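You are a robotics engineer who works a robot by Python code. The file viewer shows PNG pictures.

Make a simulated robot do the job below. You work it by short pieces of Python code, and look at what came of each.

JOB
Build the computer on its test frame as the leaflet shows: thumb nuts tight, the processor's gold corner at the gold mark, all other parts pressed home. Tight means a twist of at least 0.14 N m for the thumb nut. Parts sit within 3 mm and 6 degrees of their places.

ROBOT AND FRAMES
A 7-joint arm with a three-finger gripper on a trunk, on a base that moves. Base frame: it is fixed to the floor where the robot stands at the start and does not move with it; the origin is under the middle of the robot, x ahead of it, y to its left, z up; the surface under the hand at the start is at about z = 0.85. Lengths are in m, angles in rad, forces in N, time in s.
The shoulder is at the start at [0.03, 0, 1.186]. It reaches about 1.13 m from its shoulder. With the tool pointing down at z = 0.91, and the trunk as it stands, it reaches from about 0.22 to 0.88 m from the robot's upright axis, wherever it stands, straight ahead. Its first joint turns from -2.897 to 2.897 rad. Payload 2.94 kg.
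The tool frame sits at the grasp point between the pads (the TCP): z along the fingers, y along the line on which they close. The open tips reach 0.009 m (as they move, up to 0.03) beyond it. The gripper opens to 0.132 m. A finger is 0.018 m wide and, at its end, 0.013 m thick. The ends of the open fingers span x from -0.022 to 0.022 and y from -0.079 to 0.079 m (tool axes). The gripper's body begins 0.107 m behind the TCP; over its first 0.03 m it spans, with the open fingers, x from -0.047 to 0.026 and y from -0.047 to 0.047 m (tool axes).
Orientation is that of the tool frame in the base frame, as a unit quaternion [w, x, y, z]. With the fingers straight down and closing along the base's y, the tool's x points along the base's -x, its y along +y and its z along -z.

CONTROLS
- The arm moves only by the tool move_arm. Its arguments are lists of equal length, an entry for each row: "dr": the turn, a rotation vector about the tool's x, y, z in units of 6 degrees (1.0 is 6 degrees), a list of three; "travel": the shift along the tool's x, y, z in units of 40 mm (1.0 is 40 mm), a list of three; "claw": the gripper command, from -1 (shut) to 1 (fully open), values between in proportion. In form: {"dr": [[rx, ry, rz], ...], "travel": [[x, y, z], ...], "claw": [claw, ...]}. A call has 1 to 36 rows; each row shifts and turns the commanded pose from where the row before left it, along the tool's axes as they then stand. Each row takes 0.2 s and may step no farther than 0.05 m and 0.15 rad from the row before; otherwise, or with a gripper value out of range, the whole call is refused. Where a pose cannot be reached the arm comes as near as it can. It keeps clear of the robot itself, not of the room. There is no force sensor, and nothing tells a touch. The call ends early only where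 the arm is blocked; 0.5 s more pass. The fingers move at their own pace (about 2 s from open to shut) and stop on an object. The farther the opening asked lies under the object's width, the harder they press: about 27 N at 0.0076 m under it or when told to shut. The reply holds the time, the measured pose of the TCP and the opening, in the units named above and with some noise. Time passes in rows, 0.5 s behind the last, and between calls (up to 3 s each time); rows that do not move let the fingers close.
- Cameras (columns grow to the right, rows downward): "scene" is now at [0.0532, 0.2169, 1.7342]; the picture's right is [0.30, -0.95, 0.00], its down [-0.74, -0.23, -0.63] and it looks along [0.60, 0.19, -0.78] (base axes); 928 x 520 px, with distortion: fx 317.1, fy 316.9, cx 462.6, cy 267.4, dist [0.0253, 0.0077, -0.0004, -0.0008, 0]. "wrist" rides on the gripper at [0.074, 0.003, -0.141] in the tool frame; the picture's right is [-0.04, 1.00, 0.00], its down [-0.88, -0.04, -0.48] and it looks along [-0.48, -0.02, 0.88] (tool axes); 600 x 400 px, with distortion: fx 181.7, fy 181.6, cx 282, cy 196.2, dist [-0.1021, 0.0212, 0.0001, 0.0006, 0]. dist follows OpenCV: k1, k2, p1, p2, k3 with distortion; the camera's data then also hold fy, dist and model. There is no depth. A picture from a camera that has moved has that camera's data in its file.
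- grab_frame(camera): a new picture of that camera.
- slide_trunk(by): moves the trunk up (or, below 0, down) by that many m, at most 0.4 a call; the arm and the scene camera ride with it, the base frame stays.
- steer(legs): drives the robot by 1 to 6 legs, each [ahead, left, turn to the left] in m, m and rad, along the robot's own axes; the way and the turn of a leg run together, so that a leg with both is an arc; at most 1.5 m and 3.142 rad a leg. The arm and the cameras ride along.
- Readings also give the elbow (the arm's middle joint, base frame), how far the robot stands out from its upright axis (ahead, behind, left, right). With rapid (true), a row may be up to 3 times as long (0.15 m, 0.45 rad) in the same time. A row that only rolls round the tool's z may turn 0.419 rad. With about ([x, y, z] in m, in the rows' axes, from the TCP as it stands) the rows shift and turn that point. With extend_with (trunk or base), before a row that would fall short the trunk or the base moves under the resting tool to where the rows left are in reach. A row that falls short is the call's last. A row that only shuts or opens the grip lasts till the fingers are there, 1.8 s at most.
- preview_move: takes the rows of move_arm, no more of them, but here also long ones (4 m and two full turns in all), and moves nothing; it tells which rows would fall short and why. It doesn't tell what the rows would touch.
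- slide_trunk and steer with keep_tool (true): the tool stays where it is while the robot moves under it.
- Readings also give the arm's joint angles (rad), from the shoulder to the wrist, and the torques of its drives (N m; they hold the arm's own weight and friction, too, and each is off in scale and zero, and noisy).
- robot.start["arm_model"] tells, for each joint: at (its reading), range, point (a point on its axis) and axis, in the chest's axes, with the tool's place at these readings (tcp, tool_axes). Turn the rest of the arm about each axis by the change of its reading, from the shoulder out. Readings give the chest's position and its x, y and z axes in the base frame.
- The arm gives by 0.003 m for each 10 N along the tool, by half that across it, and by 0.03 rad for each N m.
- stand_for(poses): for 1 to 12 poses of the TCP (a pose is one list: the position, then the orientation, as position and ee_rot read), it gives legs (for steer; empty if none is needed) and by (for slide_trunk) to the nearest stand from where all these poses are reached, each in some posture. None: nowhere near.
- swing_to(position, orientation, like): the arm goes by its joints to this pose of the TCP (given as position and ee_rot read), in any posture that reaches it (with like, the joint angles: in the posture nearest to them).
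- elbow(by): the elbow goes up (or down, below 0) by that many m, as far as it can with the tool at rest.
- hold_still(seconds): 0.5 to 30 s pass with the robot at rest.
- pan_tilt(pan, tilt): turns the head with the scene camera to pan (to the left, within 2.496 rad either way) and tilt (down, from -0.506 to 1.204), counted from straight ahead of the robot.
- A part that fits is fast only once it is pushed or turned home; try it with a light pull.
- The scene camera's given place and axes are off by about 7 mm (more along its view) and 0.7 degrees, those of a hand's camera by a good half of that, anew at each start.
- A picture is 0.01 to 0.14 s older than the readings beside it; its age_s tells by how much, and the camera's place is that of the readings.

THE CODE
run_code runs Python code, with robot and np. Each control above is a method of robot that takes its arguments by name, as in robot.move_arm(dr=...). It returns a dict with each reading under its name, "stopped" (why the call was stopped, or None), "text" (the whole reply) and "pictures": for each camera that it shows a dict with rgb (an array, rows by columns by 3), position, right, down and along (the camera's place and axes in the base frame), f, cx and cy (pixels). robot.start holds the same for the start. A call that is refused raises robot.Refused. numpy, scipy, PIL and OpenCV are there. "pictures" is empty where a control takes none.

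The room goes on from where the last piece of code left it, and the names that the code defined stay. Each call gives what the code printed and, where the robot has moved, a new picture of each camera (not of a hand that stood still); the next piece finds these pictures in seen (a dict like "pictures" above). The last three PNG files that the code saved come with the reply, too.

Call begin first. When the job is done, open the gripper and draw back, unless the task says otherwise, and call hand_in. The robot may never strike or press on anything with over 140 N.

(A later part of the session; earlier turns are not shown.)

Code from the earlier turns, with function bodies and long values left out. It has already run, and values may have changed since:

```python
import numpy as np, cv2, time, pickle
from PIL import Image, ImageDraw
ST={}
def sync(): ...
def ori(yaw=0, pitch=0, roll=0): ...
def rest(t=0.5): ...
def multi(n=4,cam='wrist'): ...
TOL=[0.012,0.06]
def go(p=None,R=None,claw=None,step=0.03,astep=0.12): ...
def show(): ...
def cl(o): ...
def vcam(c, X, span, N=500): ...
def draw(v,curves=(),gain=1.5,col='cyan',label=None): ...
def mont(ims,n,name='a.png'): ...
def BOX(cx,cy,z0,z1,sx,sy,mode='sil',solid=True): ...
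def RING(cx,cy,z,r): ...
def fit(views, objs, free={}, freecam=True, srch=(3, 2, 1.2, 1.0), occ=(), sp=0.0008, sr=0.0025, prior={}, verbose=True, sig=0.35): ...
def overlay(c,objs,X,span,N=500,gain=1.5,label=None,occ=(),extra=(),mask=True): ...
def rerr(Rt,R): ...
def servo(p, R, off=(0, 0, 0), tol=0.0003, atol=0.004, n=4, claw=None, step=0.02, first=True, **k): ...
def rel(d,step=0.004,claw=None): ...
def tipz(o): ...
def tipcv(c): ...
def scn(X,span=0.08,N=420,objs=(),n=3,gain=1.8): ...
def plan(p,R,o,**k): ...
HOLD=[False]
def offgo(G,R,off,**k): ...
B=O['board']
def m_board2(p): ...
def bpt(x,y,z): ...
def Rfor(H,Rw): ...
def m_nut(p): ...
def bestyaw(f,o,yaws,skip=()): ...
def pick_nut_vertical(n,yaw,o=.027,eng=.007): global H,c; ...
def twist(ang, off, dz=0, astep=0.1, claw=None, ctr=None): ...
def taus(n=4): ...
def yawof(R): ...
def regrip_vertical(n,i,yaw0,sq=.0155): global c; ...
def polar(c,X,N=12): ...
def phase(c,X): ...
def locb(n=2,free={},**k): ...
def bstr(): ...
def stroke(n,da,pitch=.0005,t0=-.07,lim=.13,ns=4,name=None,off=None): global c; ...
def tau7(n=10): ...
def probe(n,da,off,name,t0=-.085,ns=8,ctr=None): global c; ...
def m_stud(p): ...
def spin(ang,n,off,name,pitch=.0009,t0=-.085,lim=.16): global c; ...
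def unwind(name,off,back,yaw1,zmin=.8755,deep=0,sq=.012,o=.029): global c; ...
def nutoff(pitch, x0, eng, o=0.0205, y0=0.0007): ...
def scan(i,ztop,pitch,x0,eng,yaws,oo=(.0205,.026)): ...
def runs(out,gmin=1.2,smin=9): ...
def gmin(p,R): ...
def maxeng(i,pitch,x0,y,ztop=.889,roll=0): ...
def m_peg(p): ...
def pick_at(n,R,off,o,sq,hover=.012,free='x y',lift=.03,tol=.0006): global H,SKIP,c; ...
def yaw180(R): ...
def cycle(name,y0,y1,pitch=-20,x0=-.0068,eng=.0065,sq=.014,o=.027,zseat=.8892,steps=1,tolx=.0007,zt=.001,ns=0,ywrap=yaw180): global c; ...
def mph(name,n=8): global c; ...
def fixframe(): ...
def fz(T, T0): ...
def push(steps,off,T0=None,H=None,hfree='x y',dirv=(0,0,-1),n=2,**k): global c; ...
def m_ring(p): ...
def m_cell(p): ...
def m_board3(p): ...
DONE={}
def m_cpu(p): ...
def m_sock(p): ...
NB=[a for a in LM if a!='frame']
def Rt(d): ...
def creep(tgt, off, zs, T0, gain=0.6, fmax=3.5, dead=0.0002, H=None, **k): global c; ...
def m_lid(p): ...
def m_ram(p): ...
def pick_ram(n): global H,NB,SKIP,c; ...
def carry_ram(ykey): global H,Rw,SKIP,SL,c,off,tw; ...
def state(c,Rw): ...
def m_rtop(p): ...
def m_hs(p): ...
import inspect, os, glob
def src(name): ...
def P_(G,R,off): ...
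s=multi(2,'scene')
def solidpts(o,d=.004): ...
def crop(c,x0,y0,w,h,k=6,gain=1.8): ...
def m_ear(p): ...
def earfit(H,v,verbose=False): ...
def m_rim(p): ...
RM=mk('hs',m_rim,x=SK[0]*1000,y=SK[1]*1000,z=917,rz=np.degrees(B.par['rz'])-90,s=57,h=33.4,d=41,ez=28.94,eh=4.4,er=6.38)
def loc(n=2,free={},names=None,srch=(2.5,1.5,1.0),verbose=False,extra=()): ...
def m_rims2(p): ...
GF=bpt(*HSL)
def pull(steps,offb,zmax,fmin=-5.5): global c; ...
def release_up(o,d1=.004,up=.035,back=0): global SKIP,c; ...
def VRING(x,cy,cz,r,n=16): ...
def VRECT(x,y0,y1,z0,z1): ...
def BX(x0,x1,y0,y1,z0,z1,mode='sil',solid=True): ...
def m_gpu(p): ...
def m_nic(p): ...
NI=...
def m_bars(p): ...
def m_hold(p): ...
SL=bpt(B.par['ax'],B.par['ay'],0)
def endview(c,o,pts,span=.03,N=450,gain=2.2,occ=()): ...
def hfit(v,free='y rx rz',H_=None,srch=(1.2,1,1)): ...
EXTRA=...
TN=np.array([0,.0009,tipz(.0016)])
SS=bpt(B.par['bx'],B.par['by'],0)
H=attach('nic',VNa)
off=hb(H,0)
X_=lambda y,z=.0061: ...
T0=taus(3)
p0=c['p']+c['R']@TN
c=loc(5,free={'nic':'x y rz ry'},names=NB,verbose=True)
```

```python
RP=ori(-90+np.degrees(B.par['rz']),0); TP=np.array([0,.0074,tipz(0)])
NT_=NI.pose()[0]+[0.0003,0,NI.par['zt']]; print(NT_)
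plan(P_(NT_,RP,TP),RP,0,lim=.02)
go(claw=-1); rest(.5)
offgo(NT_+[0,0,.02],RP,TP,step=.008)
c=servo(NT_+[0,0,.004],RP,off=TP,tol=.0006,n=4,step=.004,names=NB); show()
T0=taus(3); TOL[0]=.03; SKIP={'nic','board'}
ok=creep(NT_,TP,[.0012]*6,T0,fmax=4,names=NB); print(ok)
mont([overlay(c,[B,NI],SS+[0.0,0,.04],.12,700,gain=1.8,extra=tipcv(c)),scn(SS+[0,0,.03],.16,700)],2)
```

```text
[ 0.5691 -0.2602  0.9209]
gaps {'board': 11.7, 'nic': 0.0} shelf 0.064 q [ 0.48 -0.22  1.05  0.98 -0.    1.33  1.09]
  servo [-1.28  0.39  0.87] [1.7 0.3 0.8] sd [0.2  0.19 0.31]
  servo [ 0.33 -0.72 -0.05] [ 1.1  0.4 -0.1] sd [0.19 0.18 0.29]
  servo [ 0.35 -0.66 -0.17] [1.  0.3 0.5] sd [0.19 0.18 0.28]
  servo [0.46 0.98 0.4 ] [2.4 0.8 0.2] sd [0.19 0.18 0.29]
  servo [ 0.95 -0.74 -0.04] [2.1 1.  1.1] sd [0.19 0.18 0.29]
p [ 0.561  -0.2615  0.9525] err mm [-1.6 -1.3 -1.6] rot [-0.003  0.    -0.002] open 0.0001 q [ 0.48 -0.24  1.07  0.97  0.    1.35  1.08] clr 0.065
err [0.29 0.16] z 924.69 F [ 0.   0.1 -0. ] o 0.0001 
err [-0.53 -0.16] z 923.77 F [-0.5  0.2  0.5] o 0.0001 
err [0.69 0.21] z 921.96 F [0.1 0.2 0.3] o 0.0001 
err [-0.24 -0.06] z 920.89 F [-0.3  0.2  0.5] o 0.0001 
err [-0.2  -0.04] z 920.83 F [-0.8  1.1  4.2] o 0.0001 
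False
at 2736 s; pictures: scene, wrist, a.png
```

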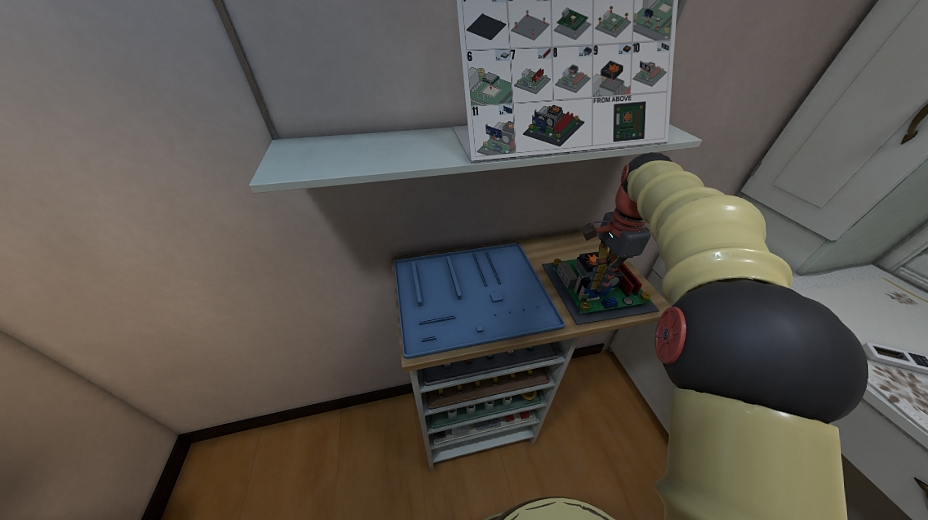

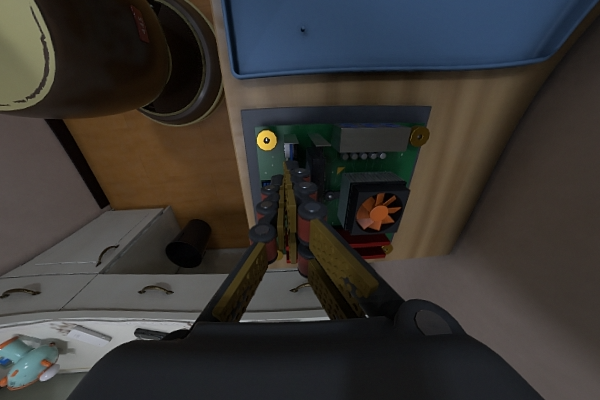

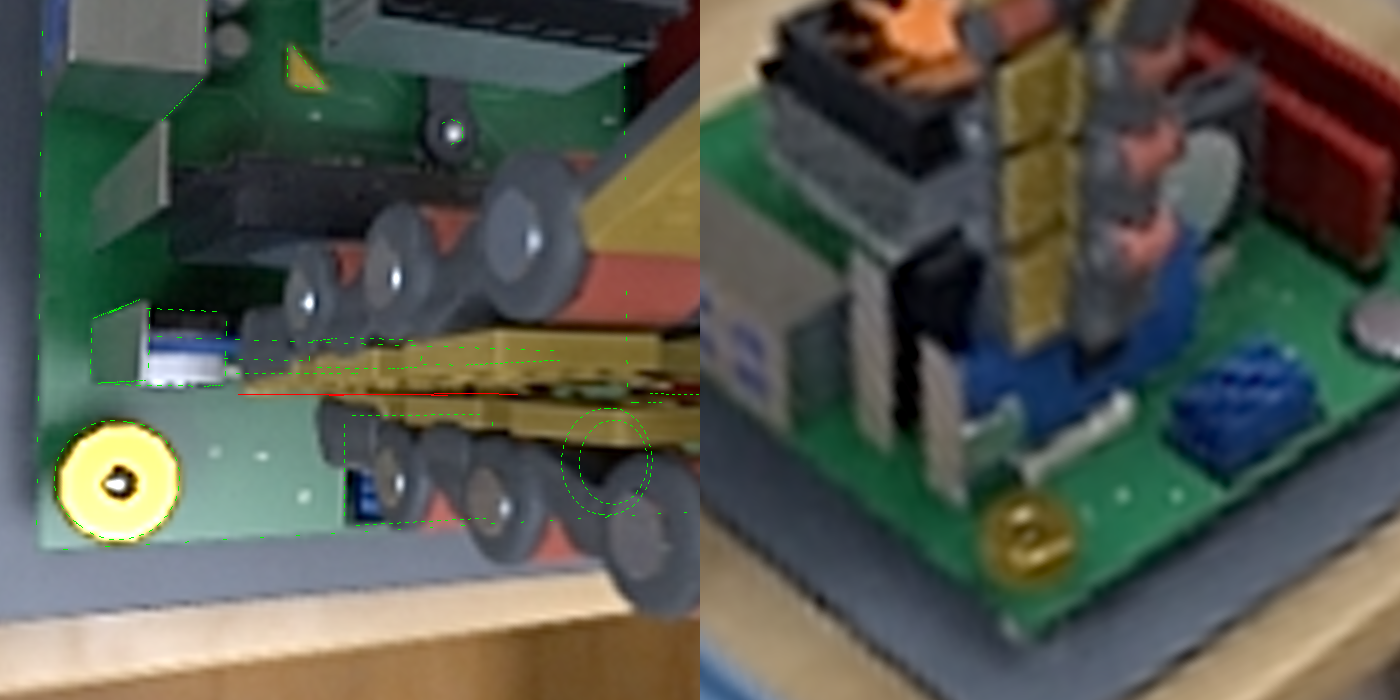

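```python
c=push([.002,.002,.002,.0015],TP,T0,None,n=2,names=NB)
rel([0,0,.012],step=.003); rel([-.003,0,.035],step=.008); TOL[0]=.012; SKIP=set(); sync(); show()
nl_=(NI.pose()[0]-B.pose()[0])@B.pose()[1]
VZ=[]
go(np.array([.565,-.28,1.0]),ori(-60,8),cl(.125),step=.02); rest(.5)
for G,y,pt in (([.59,-.30,.99],0,35),([.60,-.30,.975],-90,35),([.62,-.305,1.0],-175,-22)):
    R_=ori(y,pt); plan(np.array(G),R_,.125,lim=.04)
```

```text
cmd 2.0 [ 568.89 -260.3   920.76] F [-2.6  1.6  4.7] o 0.0001 
cmd 4.0 [ 569.01 -260.32  920.53] F [-1.9  1.3  8.6] o 0.0001 
cmd 6.0 [ 569.18 -260.3   919.9 ] F [-5.5  2.4 13.3] o 0.0001 
cmd 7.5 [ 569.14 -260.26  919.88] F [-3.6  1.6 14.2] o 0.0001 
p [ 0.5592 -0.261   0.9845] err mm [0. 0. 0.] rot [0. 0. 0.] open 0.0001 q [ 0.49 -0.24  1.02  0.96  0.    1.4   1.08] clr 0.067
gaps {'board': 29.1} shelf 0.141 q [ 0.68 -0.53  1.21  1.14  0.49  0.88 -0.91]
gaps {'board': 20.1} shelf 0.024 q [ 0.26 -0.27  1.15  0.95 -0.64  1.21  1.51]
gaps {} shelf 0.026 q [ 0.6  -0.28  1.12  0.87  0.26  1.14  2.37]
at 2743 s; pictures: scene, wrist
```

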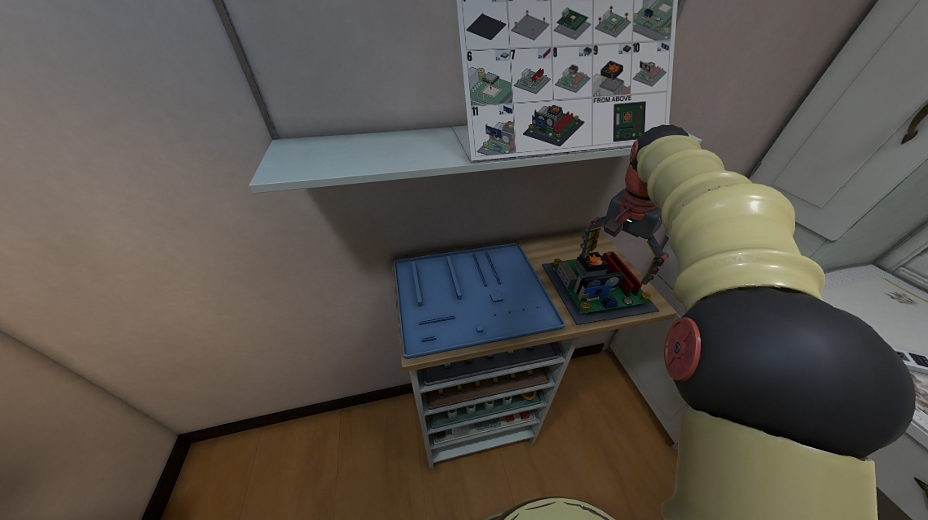

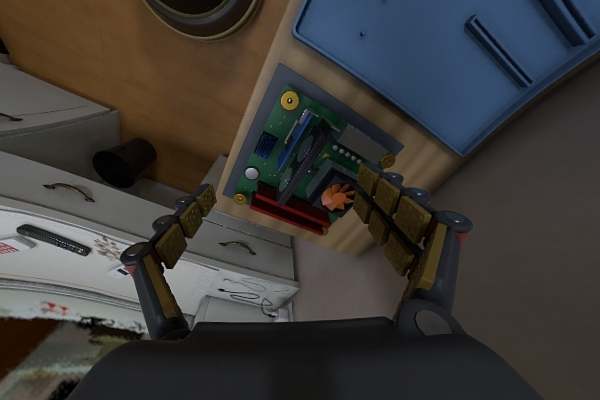

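```python
offgo(NT_+[0,0,.045],RP,TP,claw=-1,step=.015); rest(1.5)
offgo(NT_+[0,0,.02],RP,TP,step=.008)
c=servo(NT_+[0,0,.0035],RP,off=TP,tol=.0006,n=4,step=.004,names=NB); show()
T0=taus(3); TOL[0]=.03; SKIP={'nic','board'}
ok=creep(NT_,TP,[.001]*8,T0,fmax=3.5,names=NB); print(ok)
for i in range(7):
    c=push([.0018],TP,T0,None,n=2,names=NB)
    if fz(ST['tau'],T0)[2]>21: break
c=loc(4,names=NB); VP1=c
mont([overlay(c,[B,NI],SS+[0.0,0,.04],.12,700,gain=1.8,extra=tipcv(c)),scn(SS+[0,0,.03],.16,700)],2)
c=push([-.004,-.004,-.003,-.003],TP,T0,None,n=2,names=NB)
```

```text
servo [-0.91  0.35 -3.96] [-3.5 -2.  -6.8] sd [0.2  0.19 0.3 ]
  servo [ 0.07  0.25 -0.23] [-2.7 -1.6 -6. ] sd [0.19 0.18 0.31]
p [ 0.5622 -0.2603  0.9511] err mm [-0.5  0.3  1.5] rot [0.001 0.001 0.007] open 0.0 q [ 0.49 -0.24  1.07  0.96  0.    1.35  1.07] clr 0.063
err [ 0.36 -0.29] z 923.32 F [-0.7  0.1  0.3] o 0.0 
err [0.66 0.1 ] z 922.02 F [-0.1 -0.2  0.8] o 0.0 
err [-0.36 -0.02] z 921.29 F [-0.6 -0.   0.1] o 0.0 
err [ 0.01 -0.02] z 920.52 F [-0.8  0.2  1.8] o 0.0 
err [ 0.04 -0.03] z 920.37 F [-0.1 -0.1  1.1] o 0.0 
err [0.04 0.01] z 920.31 F [-1.4 -0.8  3.9] o 0.0 
False
cmd 1.8 [ 569.02 -260.27  920.16] F [-1.8 -0.6  6.4] o 0.0 
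cmd 1.8 [ 569.08 -260.27  920.05] F [-2.5 -1.1  9.3] o 0.0 
cmd 1.8 [ 569.14 -260.2   920.01] F [-2.5 -0.7 12.4] o 0.0 
cmd 1.8 [ 569.19 -260.31  919.87] F [-3.7 -1.  14.3] o 0.0 
cmd 1.8 [ 569.17 -260.27  919.72] F [-3.7 -0.8 18.3] o 0.0 
cmd 1.8 [ 569.26 -260.24  919.48] F [-4.5 -0.7 21.6] o 0.0 
cmd -4.0 [ 569.25 -260.34  919.64] F [-4.4  0.3 16.9] o 0.0 
cmd -8.0 [ 569.25 -260.31  919.8 ] F [-2.8 -1.1  9.7] o 0.0 
cmd -11.0 [ 569.26 -260.26  920.06] F [-0.7 -1.7  4. ] o 0.0 
cmd -14.0 [ 569.5  -259.68  920.47] F [ 0.1 -0.8  0. ] o 0.0
at 2758 s; pictures: scene, wrist, a.png
```

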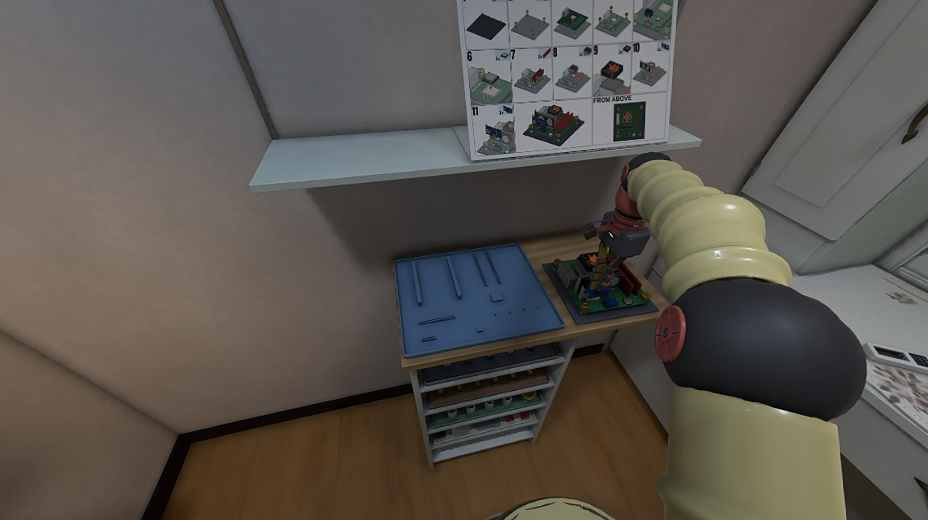

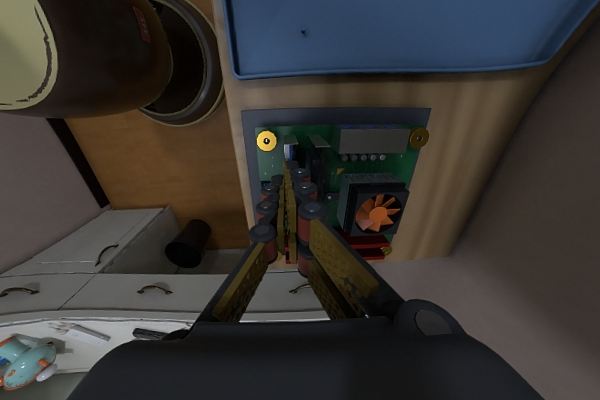

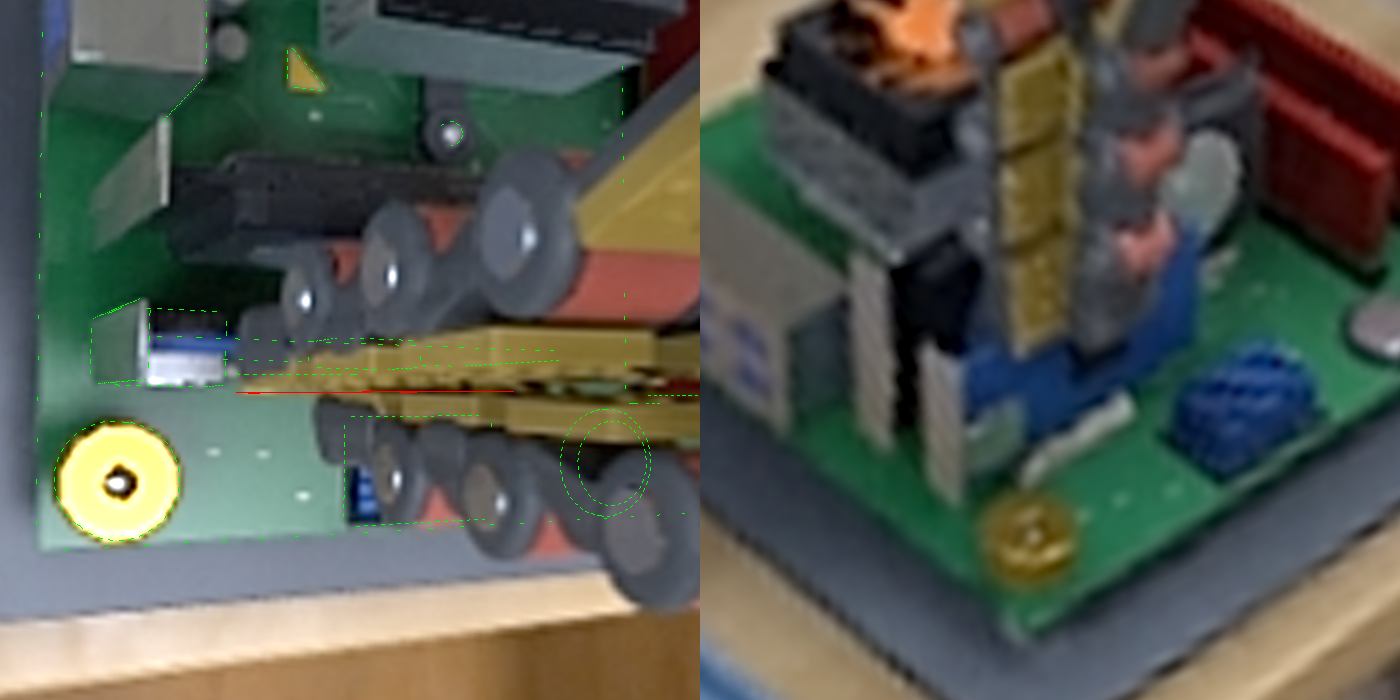

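```python
rel([0,0,.006],step=.003); rel([-.003,0,.04],step=.008); TOL[0]=.012; SKIP=set(); sync(); show()
go(np.array([.565,-.28,1.005]),ori(-60,8),cl(.125),step=.02); rest(.5)
VZ=[]
go(np.array([.585,-.305,1.0]),ori(0,32),step=.02); show(); VZ.append(loc(6,names=NB))
go(np.array([.58,-.30,1.005]),ori(-45,20),step=.02)
go(np.array([.595,-.30,.99]),ori(-90,33),step=.02); show(); VZ.append(loc(6,names=NB))
go(np.array([.59,-.30,1.01]),ori(-130,0),step=.02)
go(np.array([.62,-.305,1.0]),ori(-178,-22),step=.02); show(); VZ.append(loc(6,names=NB))
s=multi(4,'scene')
mont([draw(vcam(v,bpt(0,0,.015),.26,850),gain=1.7) for v in VZ]+[draw(vcam(s,bpt(0,0,.015),.3,850),gain=1.7)],2)
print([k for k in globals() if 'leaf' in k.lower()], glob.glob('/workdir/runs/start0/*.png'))
```

```text
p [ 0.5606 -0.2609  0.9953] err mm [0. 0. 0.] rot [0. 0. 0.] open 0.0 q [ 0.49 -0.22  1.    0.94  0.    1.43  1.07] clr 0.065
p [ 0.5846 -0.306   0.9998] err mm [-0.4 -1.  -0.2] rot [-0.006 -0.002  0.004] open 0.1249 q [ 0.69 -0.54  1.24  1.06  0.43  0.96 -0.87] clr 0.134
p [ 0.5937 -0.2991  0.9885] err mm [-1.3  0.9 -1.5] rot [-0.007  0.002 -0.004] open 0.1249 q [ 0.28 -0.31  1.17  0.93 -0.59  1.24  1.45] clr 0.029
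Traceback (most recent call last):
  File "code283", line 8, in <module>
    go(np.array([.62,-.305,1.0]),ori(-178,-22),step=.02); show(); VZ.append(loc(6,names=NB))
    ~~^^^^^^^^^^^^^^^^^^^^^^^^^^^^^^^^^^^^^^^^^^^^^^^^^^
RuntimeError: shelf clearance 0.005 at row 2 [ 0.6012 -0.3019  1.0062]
at 2770 s; pictures: scene, wrist
```

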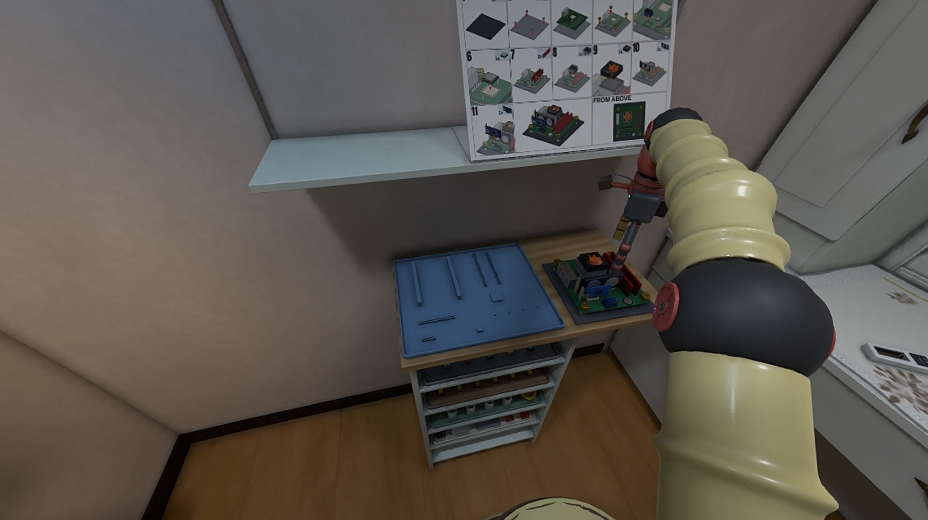

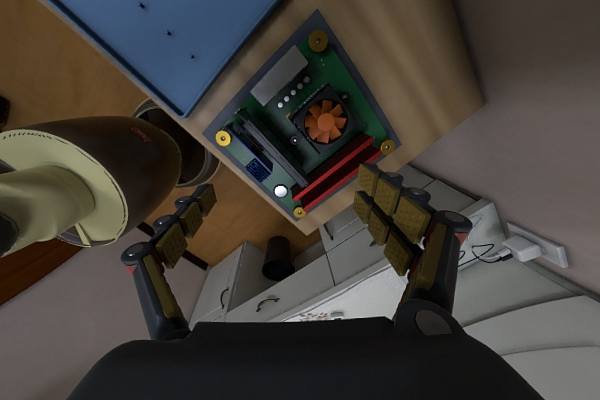

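```python
VZ.append(loc(6,names=NB))
go(np.array([.54,-.29,1.01]),ori(-100,0),step=.02)
go(np.array([.48,-.15,1.03]),ori(-30,15),step=.03); show()
s=multi(6,'scene')
mont([draw(vcam(v,bpt(0,0,.015),.26,850),gain=1.7) for v in VZ]+[draw(vcam(s,bpt(0,0,.015),.3,850),gain=1.7)],2)
Image.fromarray(crop(s,470,45,205,115,8,1.3)).save('b.png')
print(glob.glob('/workdir/runs/start0/*.png'))
```

```text
p [ 0.4794 -0.1473  1.0293] err mm [-0.6  2.7 -0.7] rot [-0.001 -0.003 -0.001] open 0.1249 q [ 0.31 -0.87  1.24  1.26 -0.05  1.25  0.21] clr 0.156
['/workdir/runs/start0/a.png', '/workdir/runs/start0/v0.png', '/workdir/runs/start0/v1.png', '/workdir/runs/start0/v2.png', '/workdir/runs/start0/b.png']
at 2775 s; pictures: scene, wrist, a.png, b.png
```

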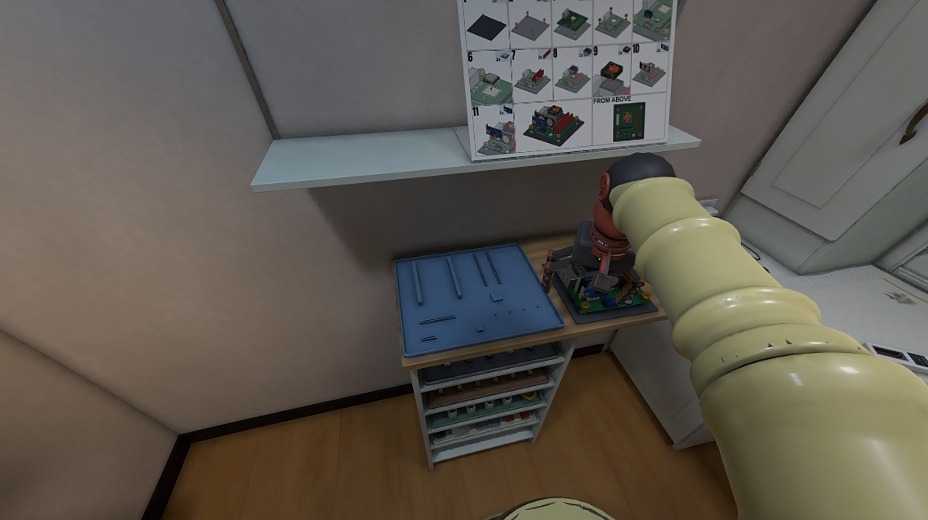

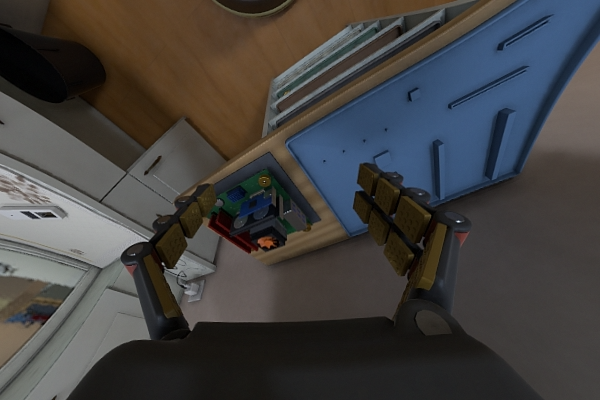

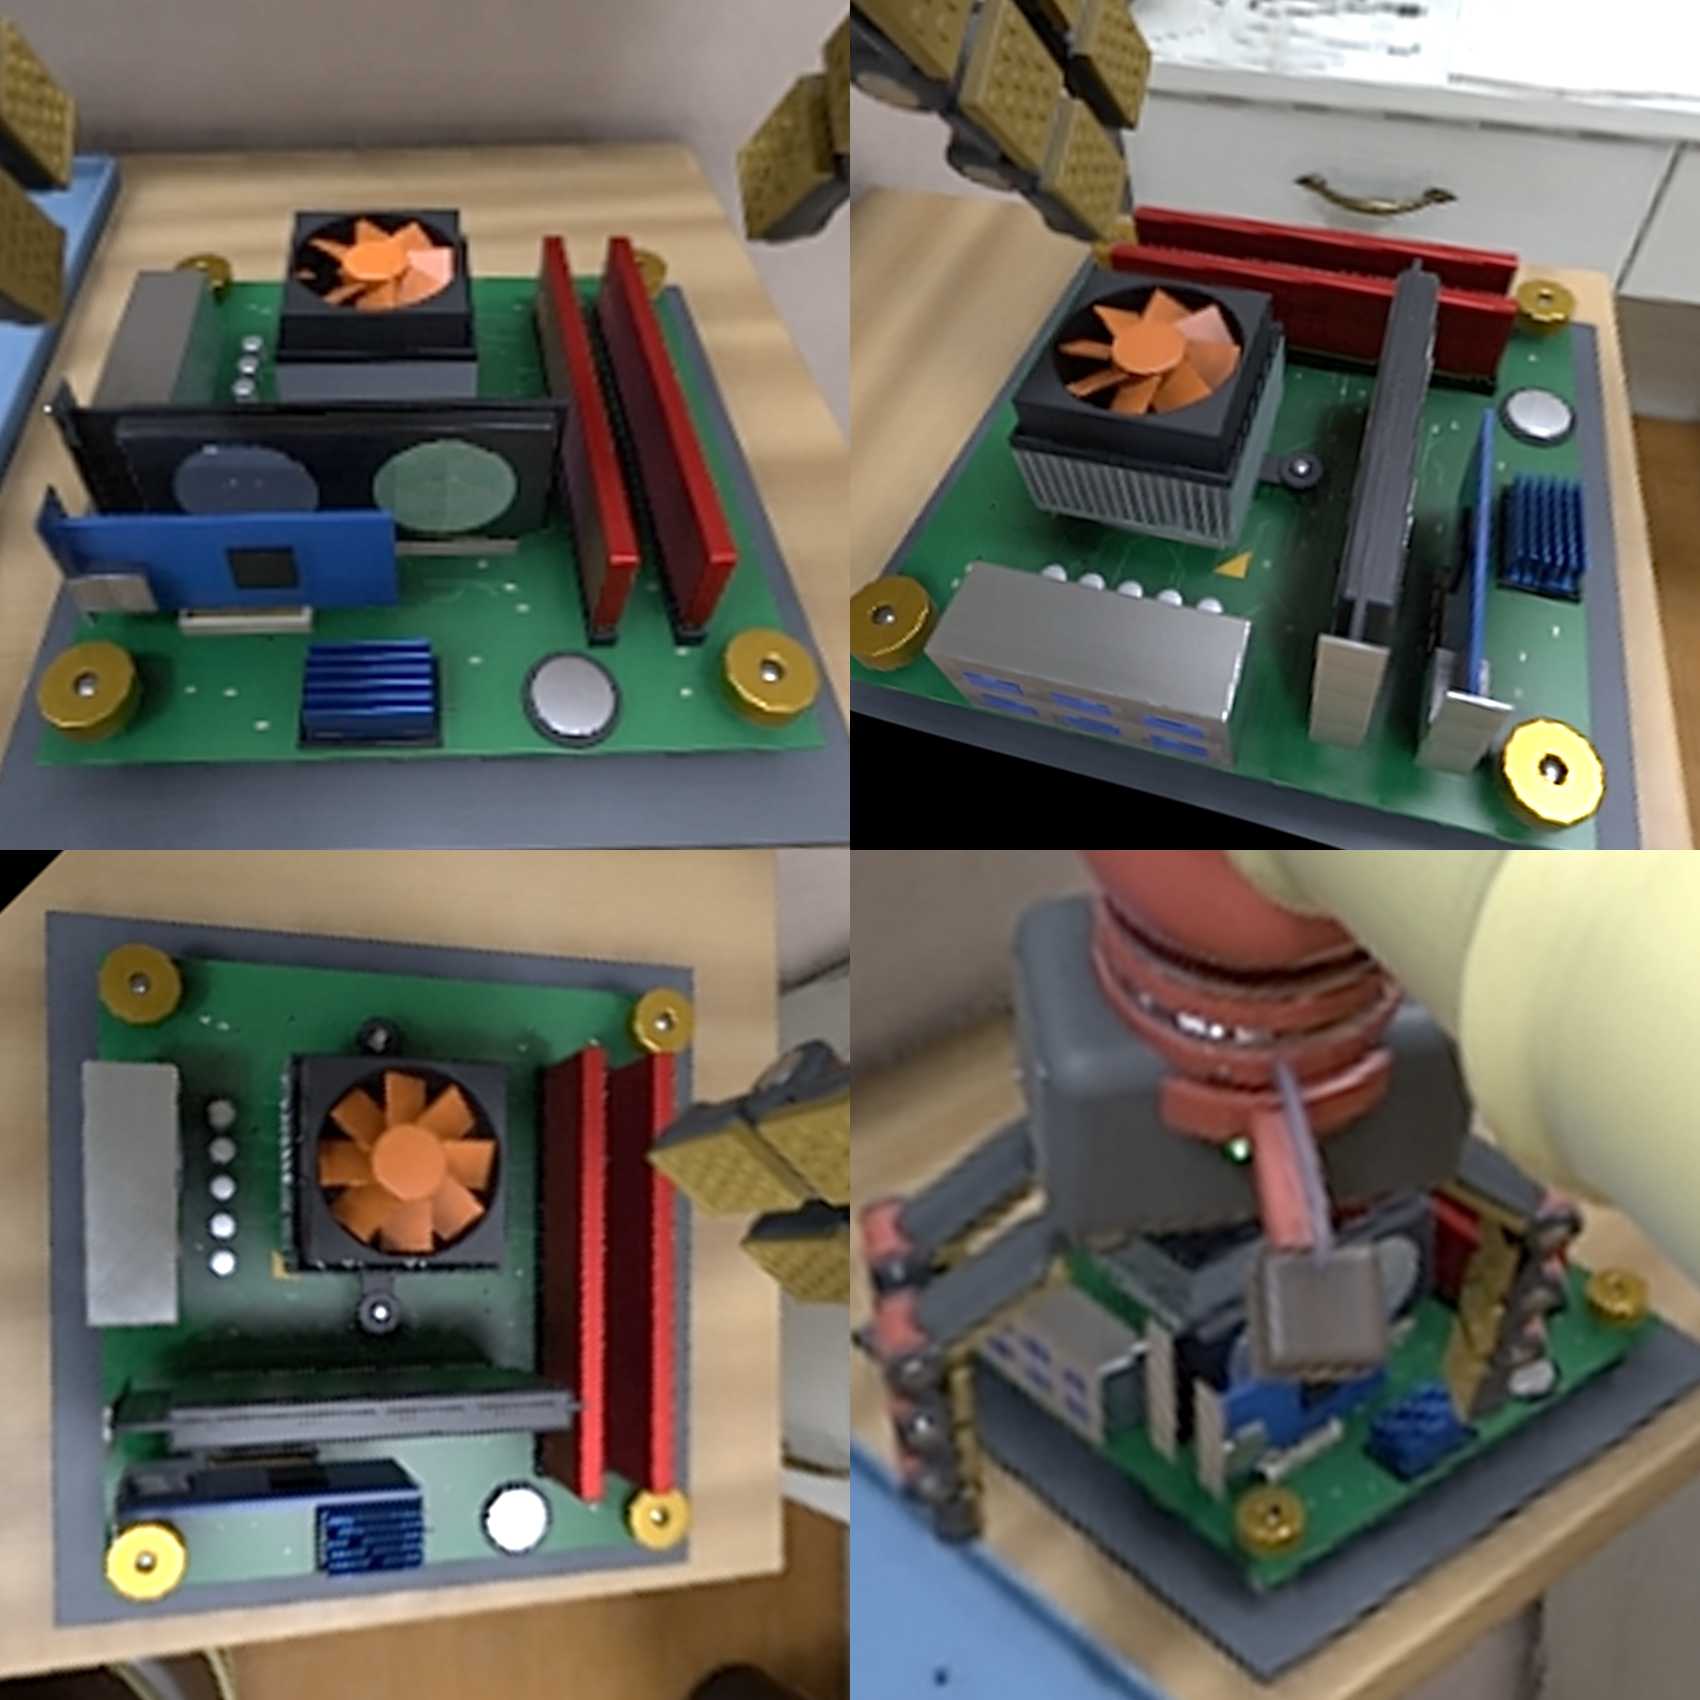

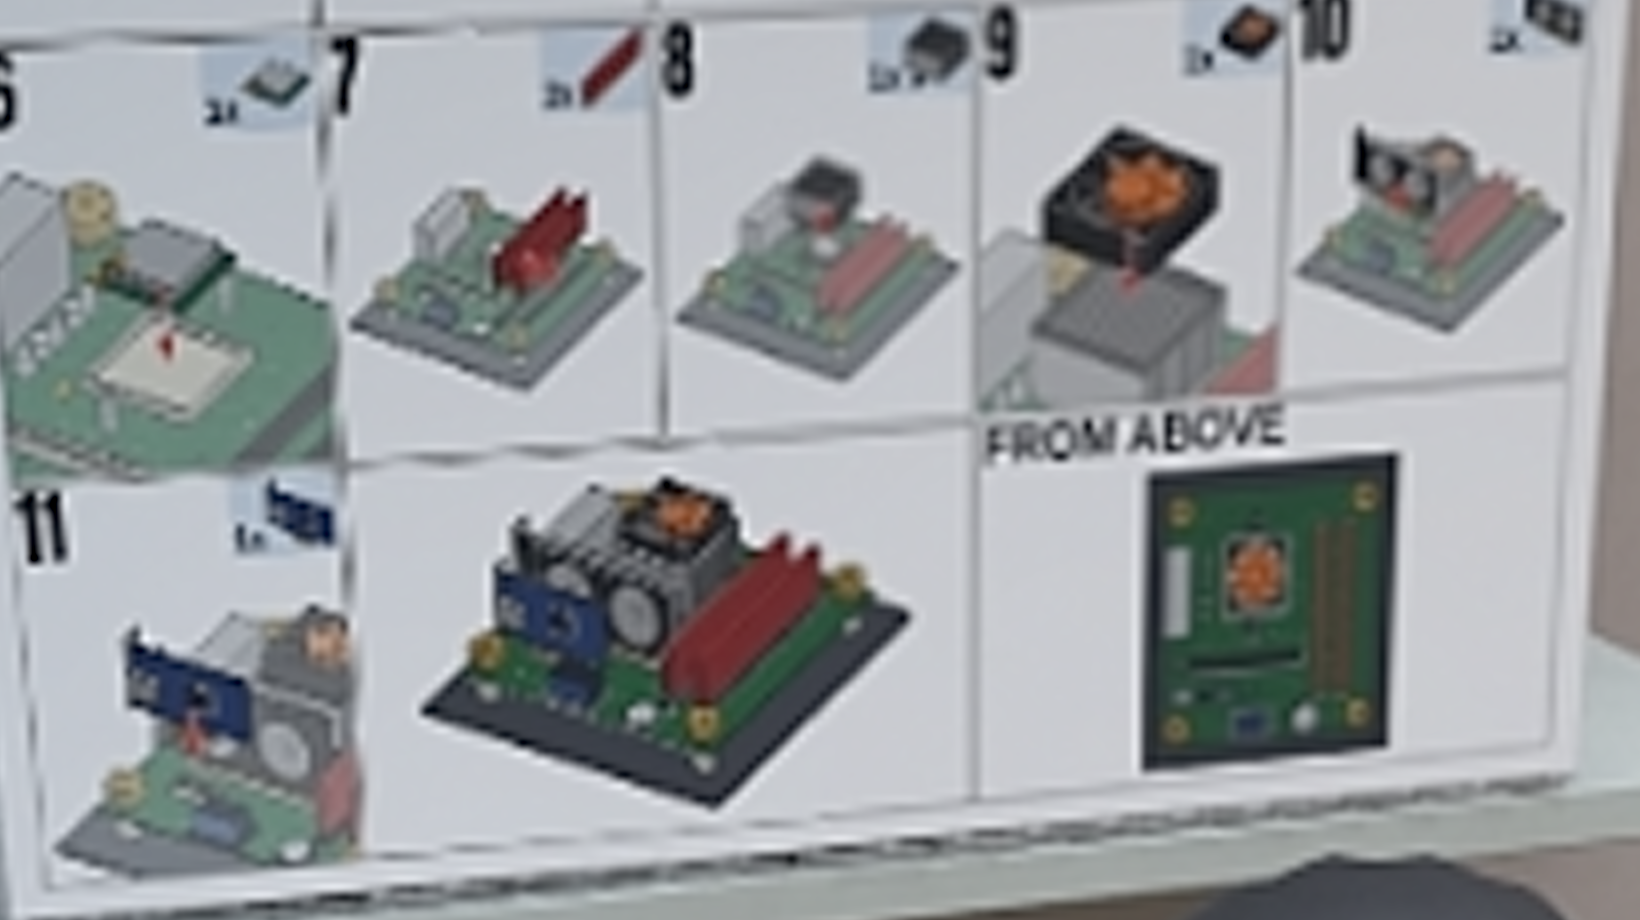

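```python
E0=list(EXTRA); EXTRA[:]=E0[:3]
fanm=DONE['fan'].copy('fan'); gpum=DONE['gpu'].copy('gpu'); hsm=RM.copy('hs'); nicm=NI.copy('nic')
hsm.par.update(x=GF[0],y=GF[1],z=GF[2],ez=.0295); fanm.par['z']=.9312; fanm.fn=lambda p:[BOX(0,0,-.013,0,p['s'],p['s'],'nobot'),RING(0,0,0,p['r'])]
st=fit(VZ,[B,fanm,gpum,hsm,nicm],{'fan':'x y z rx ry rz','gpu':'x y z rx ry rz','nic':'x y z rx ry rz','hs':'x y z rz'},srch=(2,1.2,1),verbose=False)
EXTRA[:]=E0
SKc=bpt(B.par['skx'],B.par['sky'],0)
for o,tg,rz0 in((hsm,SKc+[0,0,.0417],-90),(fanm,SKc+[0,0,.0550],0),(gpum,SL,0),(nicm,SS,0)):
    print(o.name,'off mm',np.round((o.pose()[0]-tg)*1000,1),'tilt/turn deg',np.round(np.degrees([o.par['rx'],o.par['ry'],o.par['rz']-B.par['rz']])-[0,0,rz0],1))
go(np.array([.44,.02,1.05]),ori(-10,15),1.0,step=.03); rest(2); show()
s=multi(4,'scene'); mont([draw(vcam(s,bpt(0,0,.015),.32,700),gain=1.7)],1)
```

```text
hs off mm [ 0.3 -0.3  1.1] tilt/turn deg [0. 0. 0.]
fan off mm [ 0.  -0.1  0.3] tilt/turn deg [-0.1  0.4 -0.1]
gpu off mm [ 0.1 -0.4 -0.1] tilt/turn deg [-0.5  0.  -0. ]
nic off mm [-0.3 -0.3  0.3] tilt/turn deg [0.  0.1 0. ]
p [0.439  0.0189 1.0488] err mm [-1.  -1.1 -1.2] rot [-0.002  0.003 -0.001] open 0.1316 q [-0.11 -1.03  1.2   1.39 -0.08  1.33  0.29] clr 0.200
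at 2779 s; pictures: scene, wrist, a.png
```

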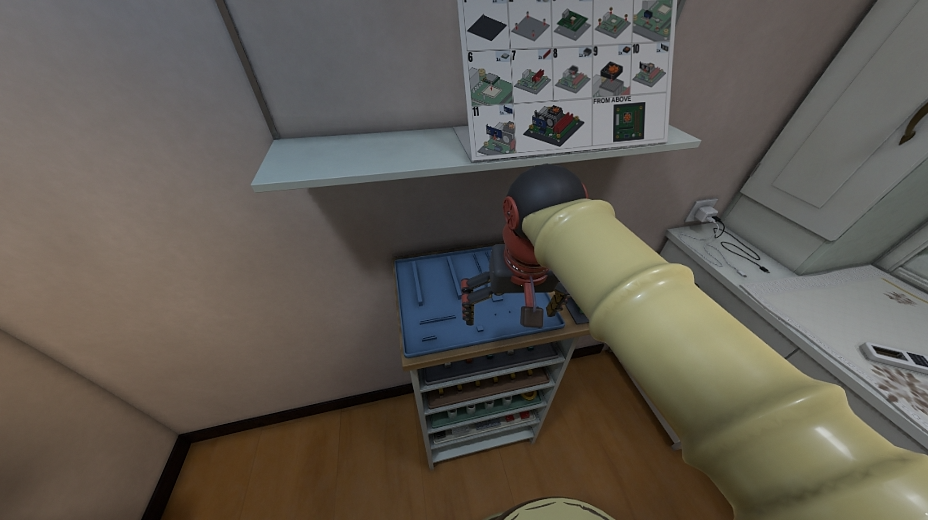

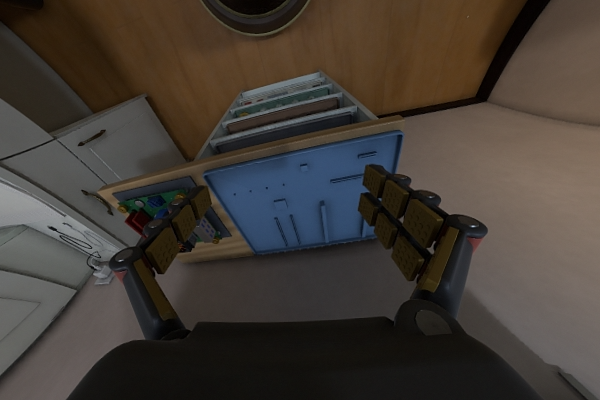

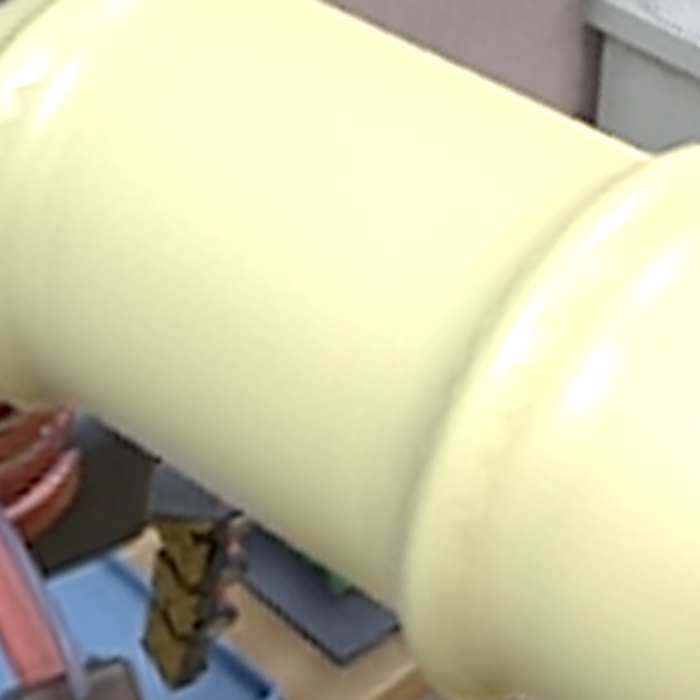

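Request:
hand_in()

```text
Handed in.
```

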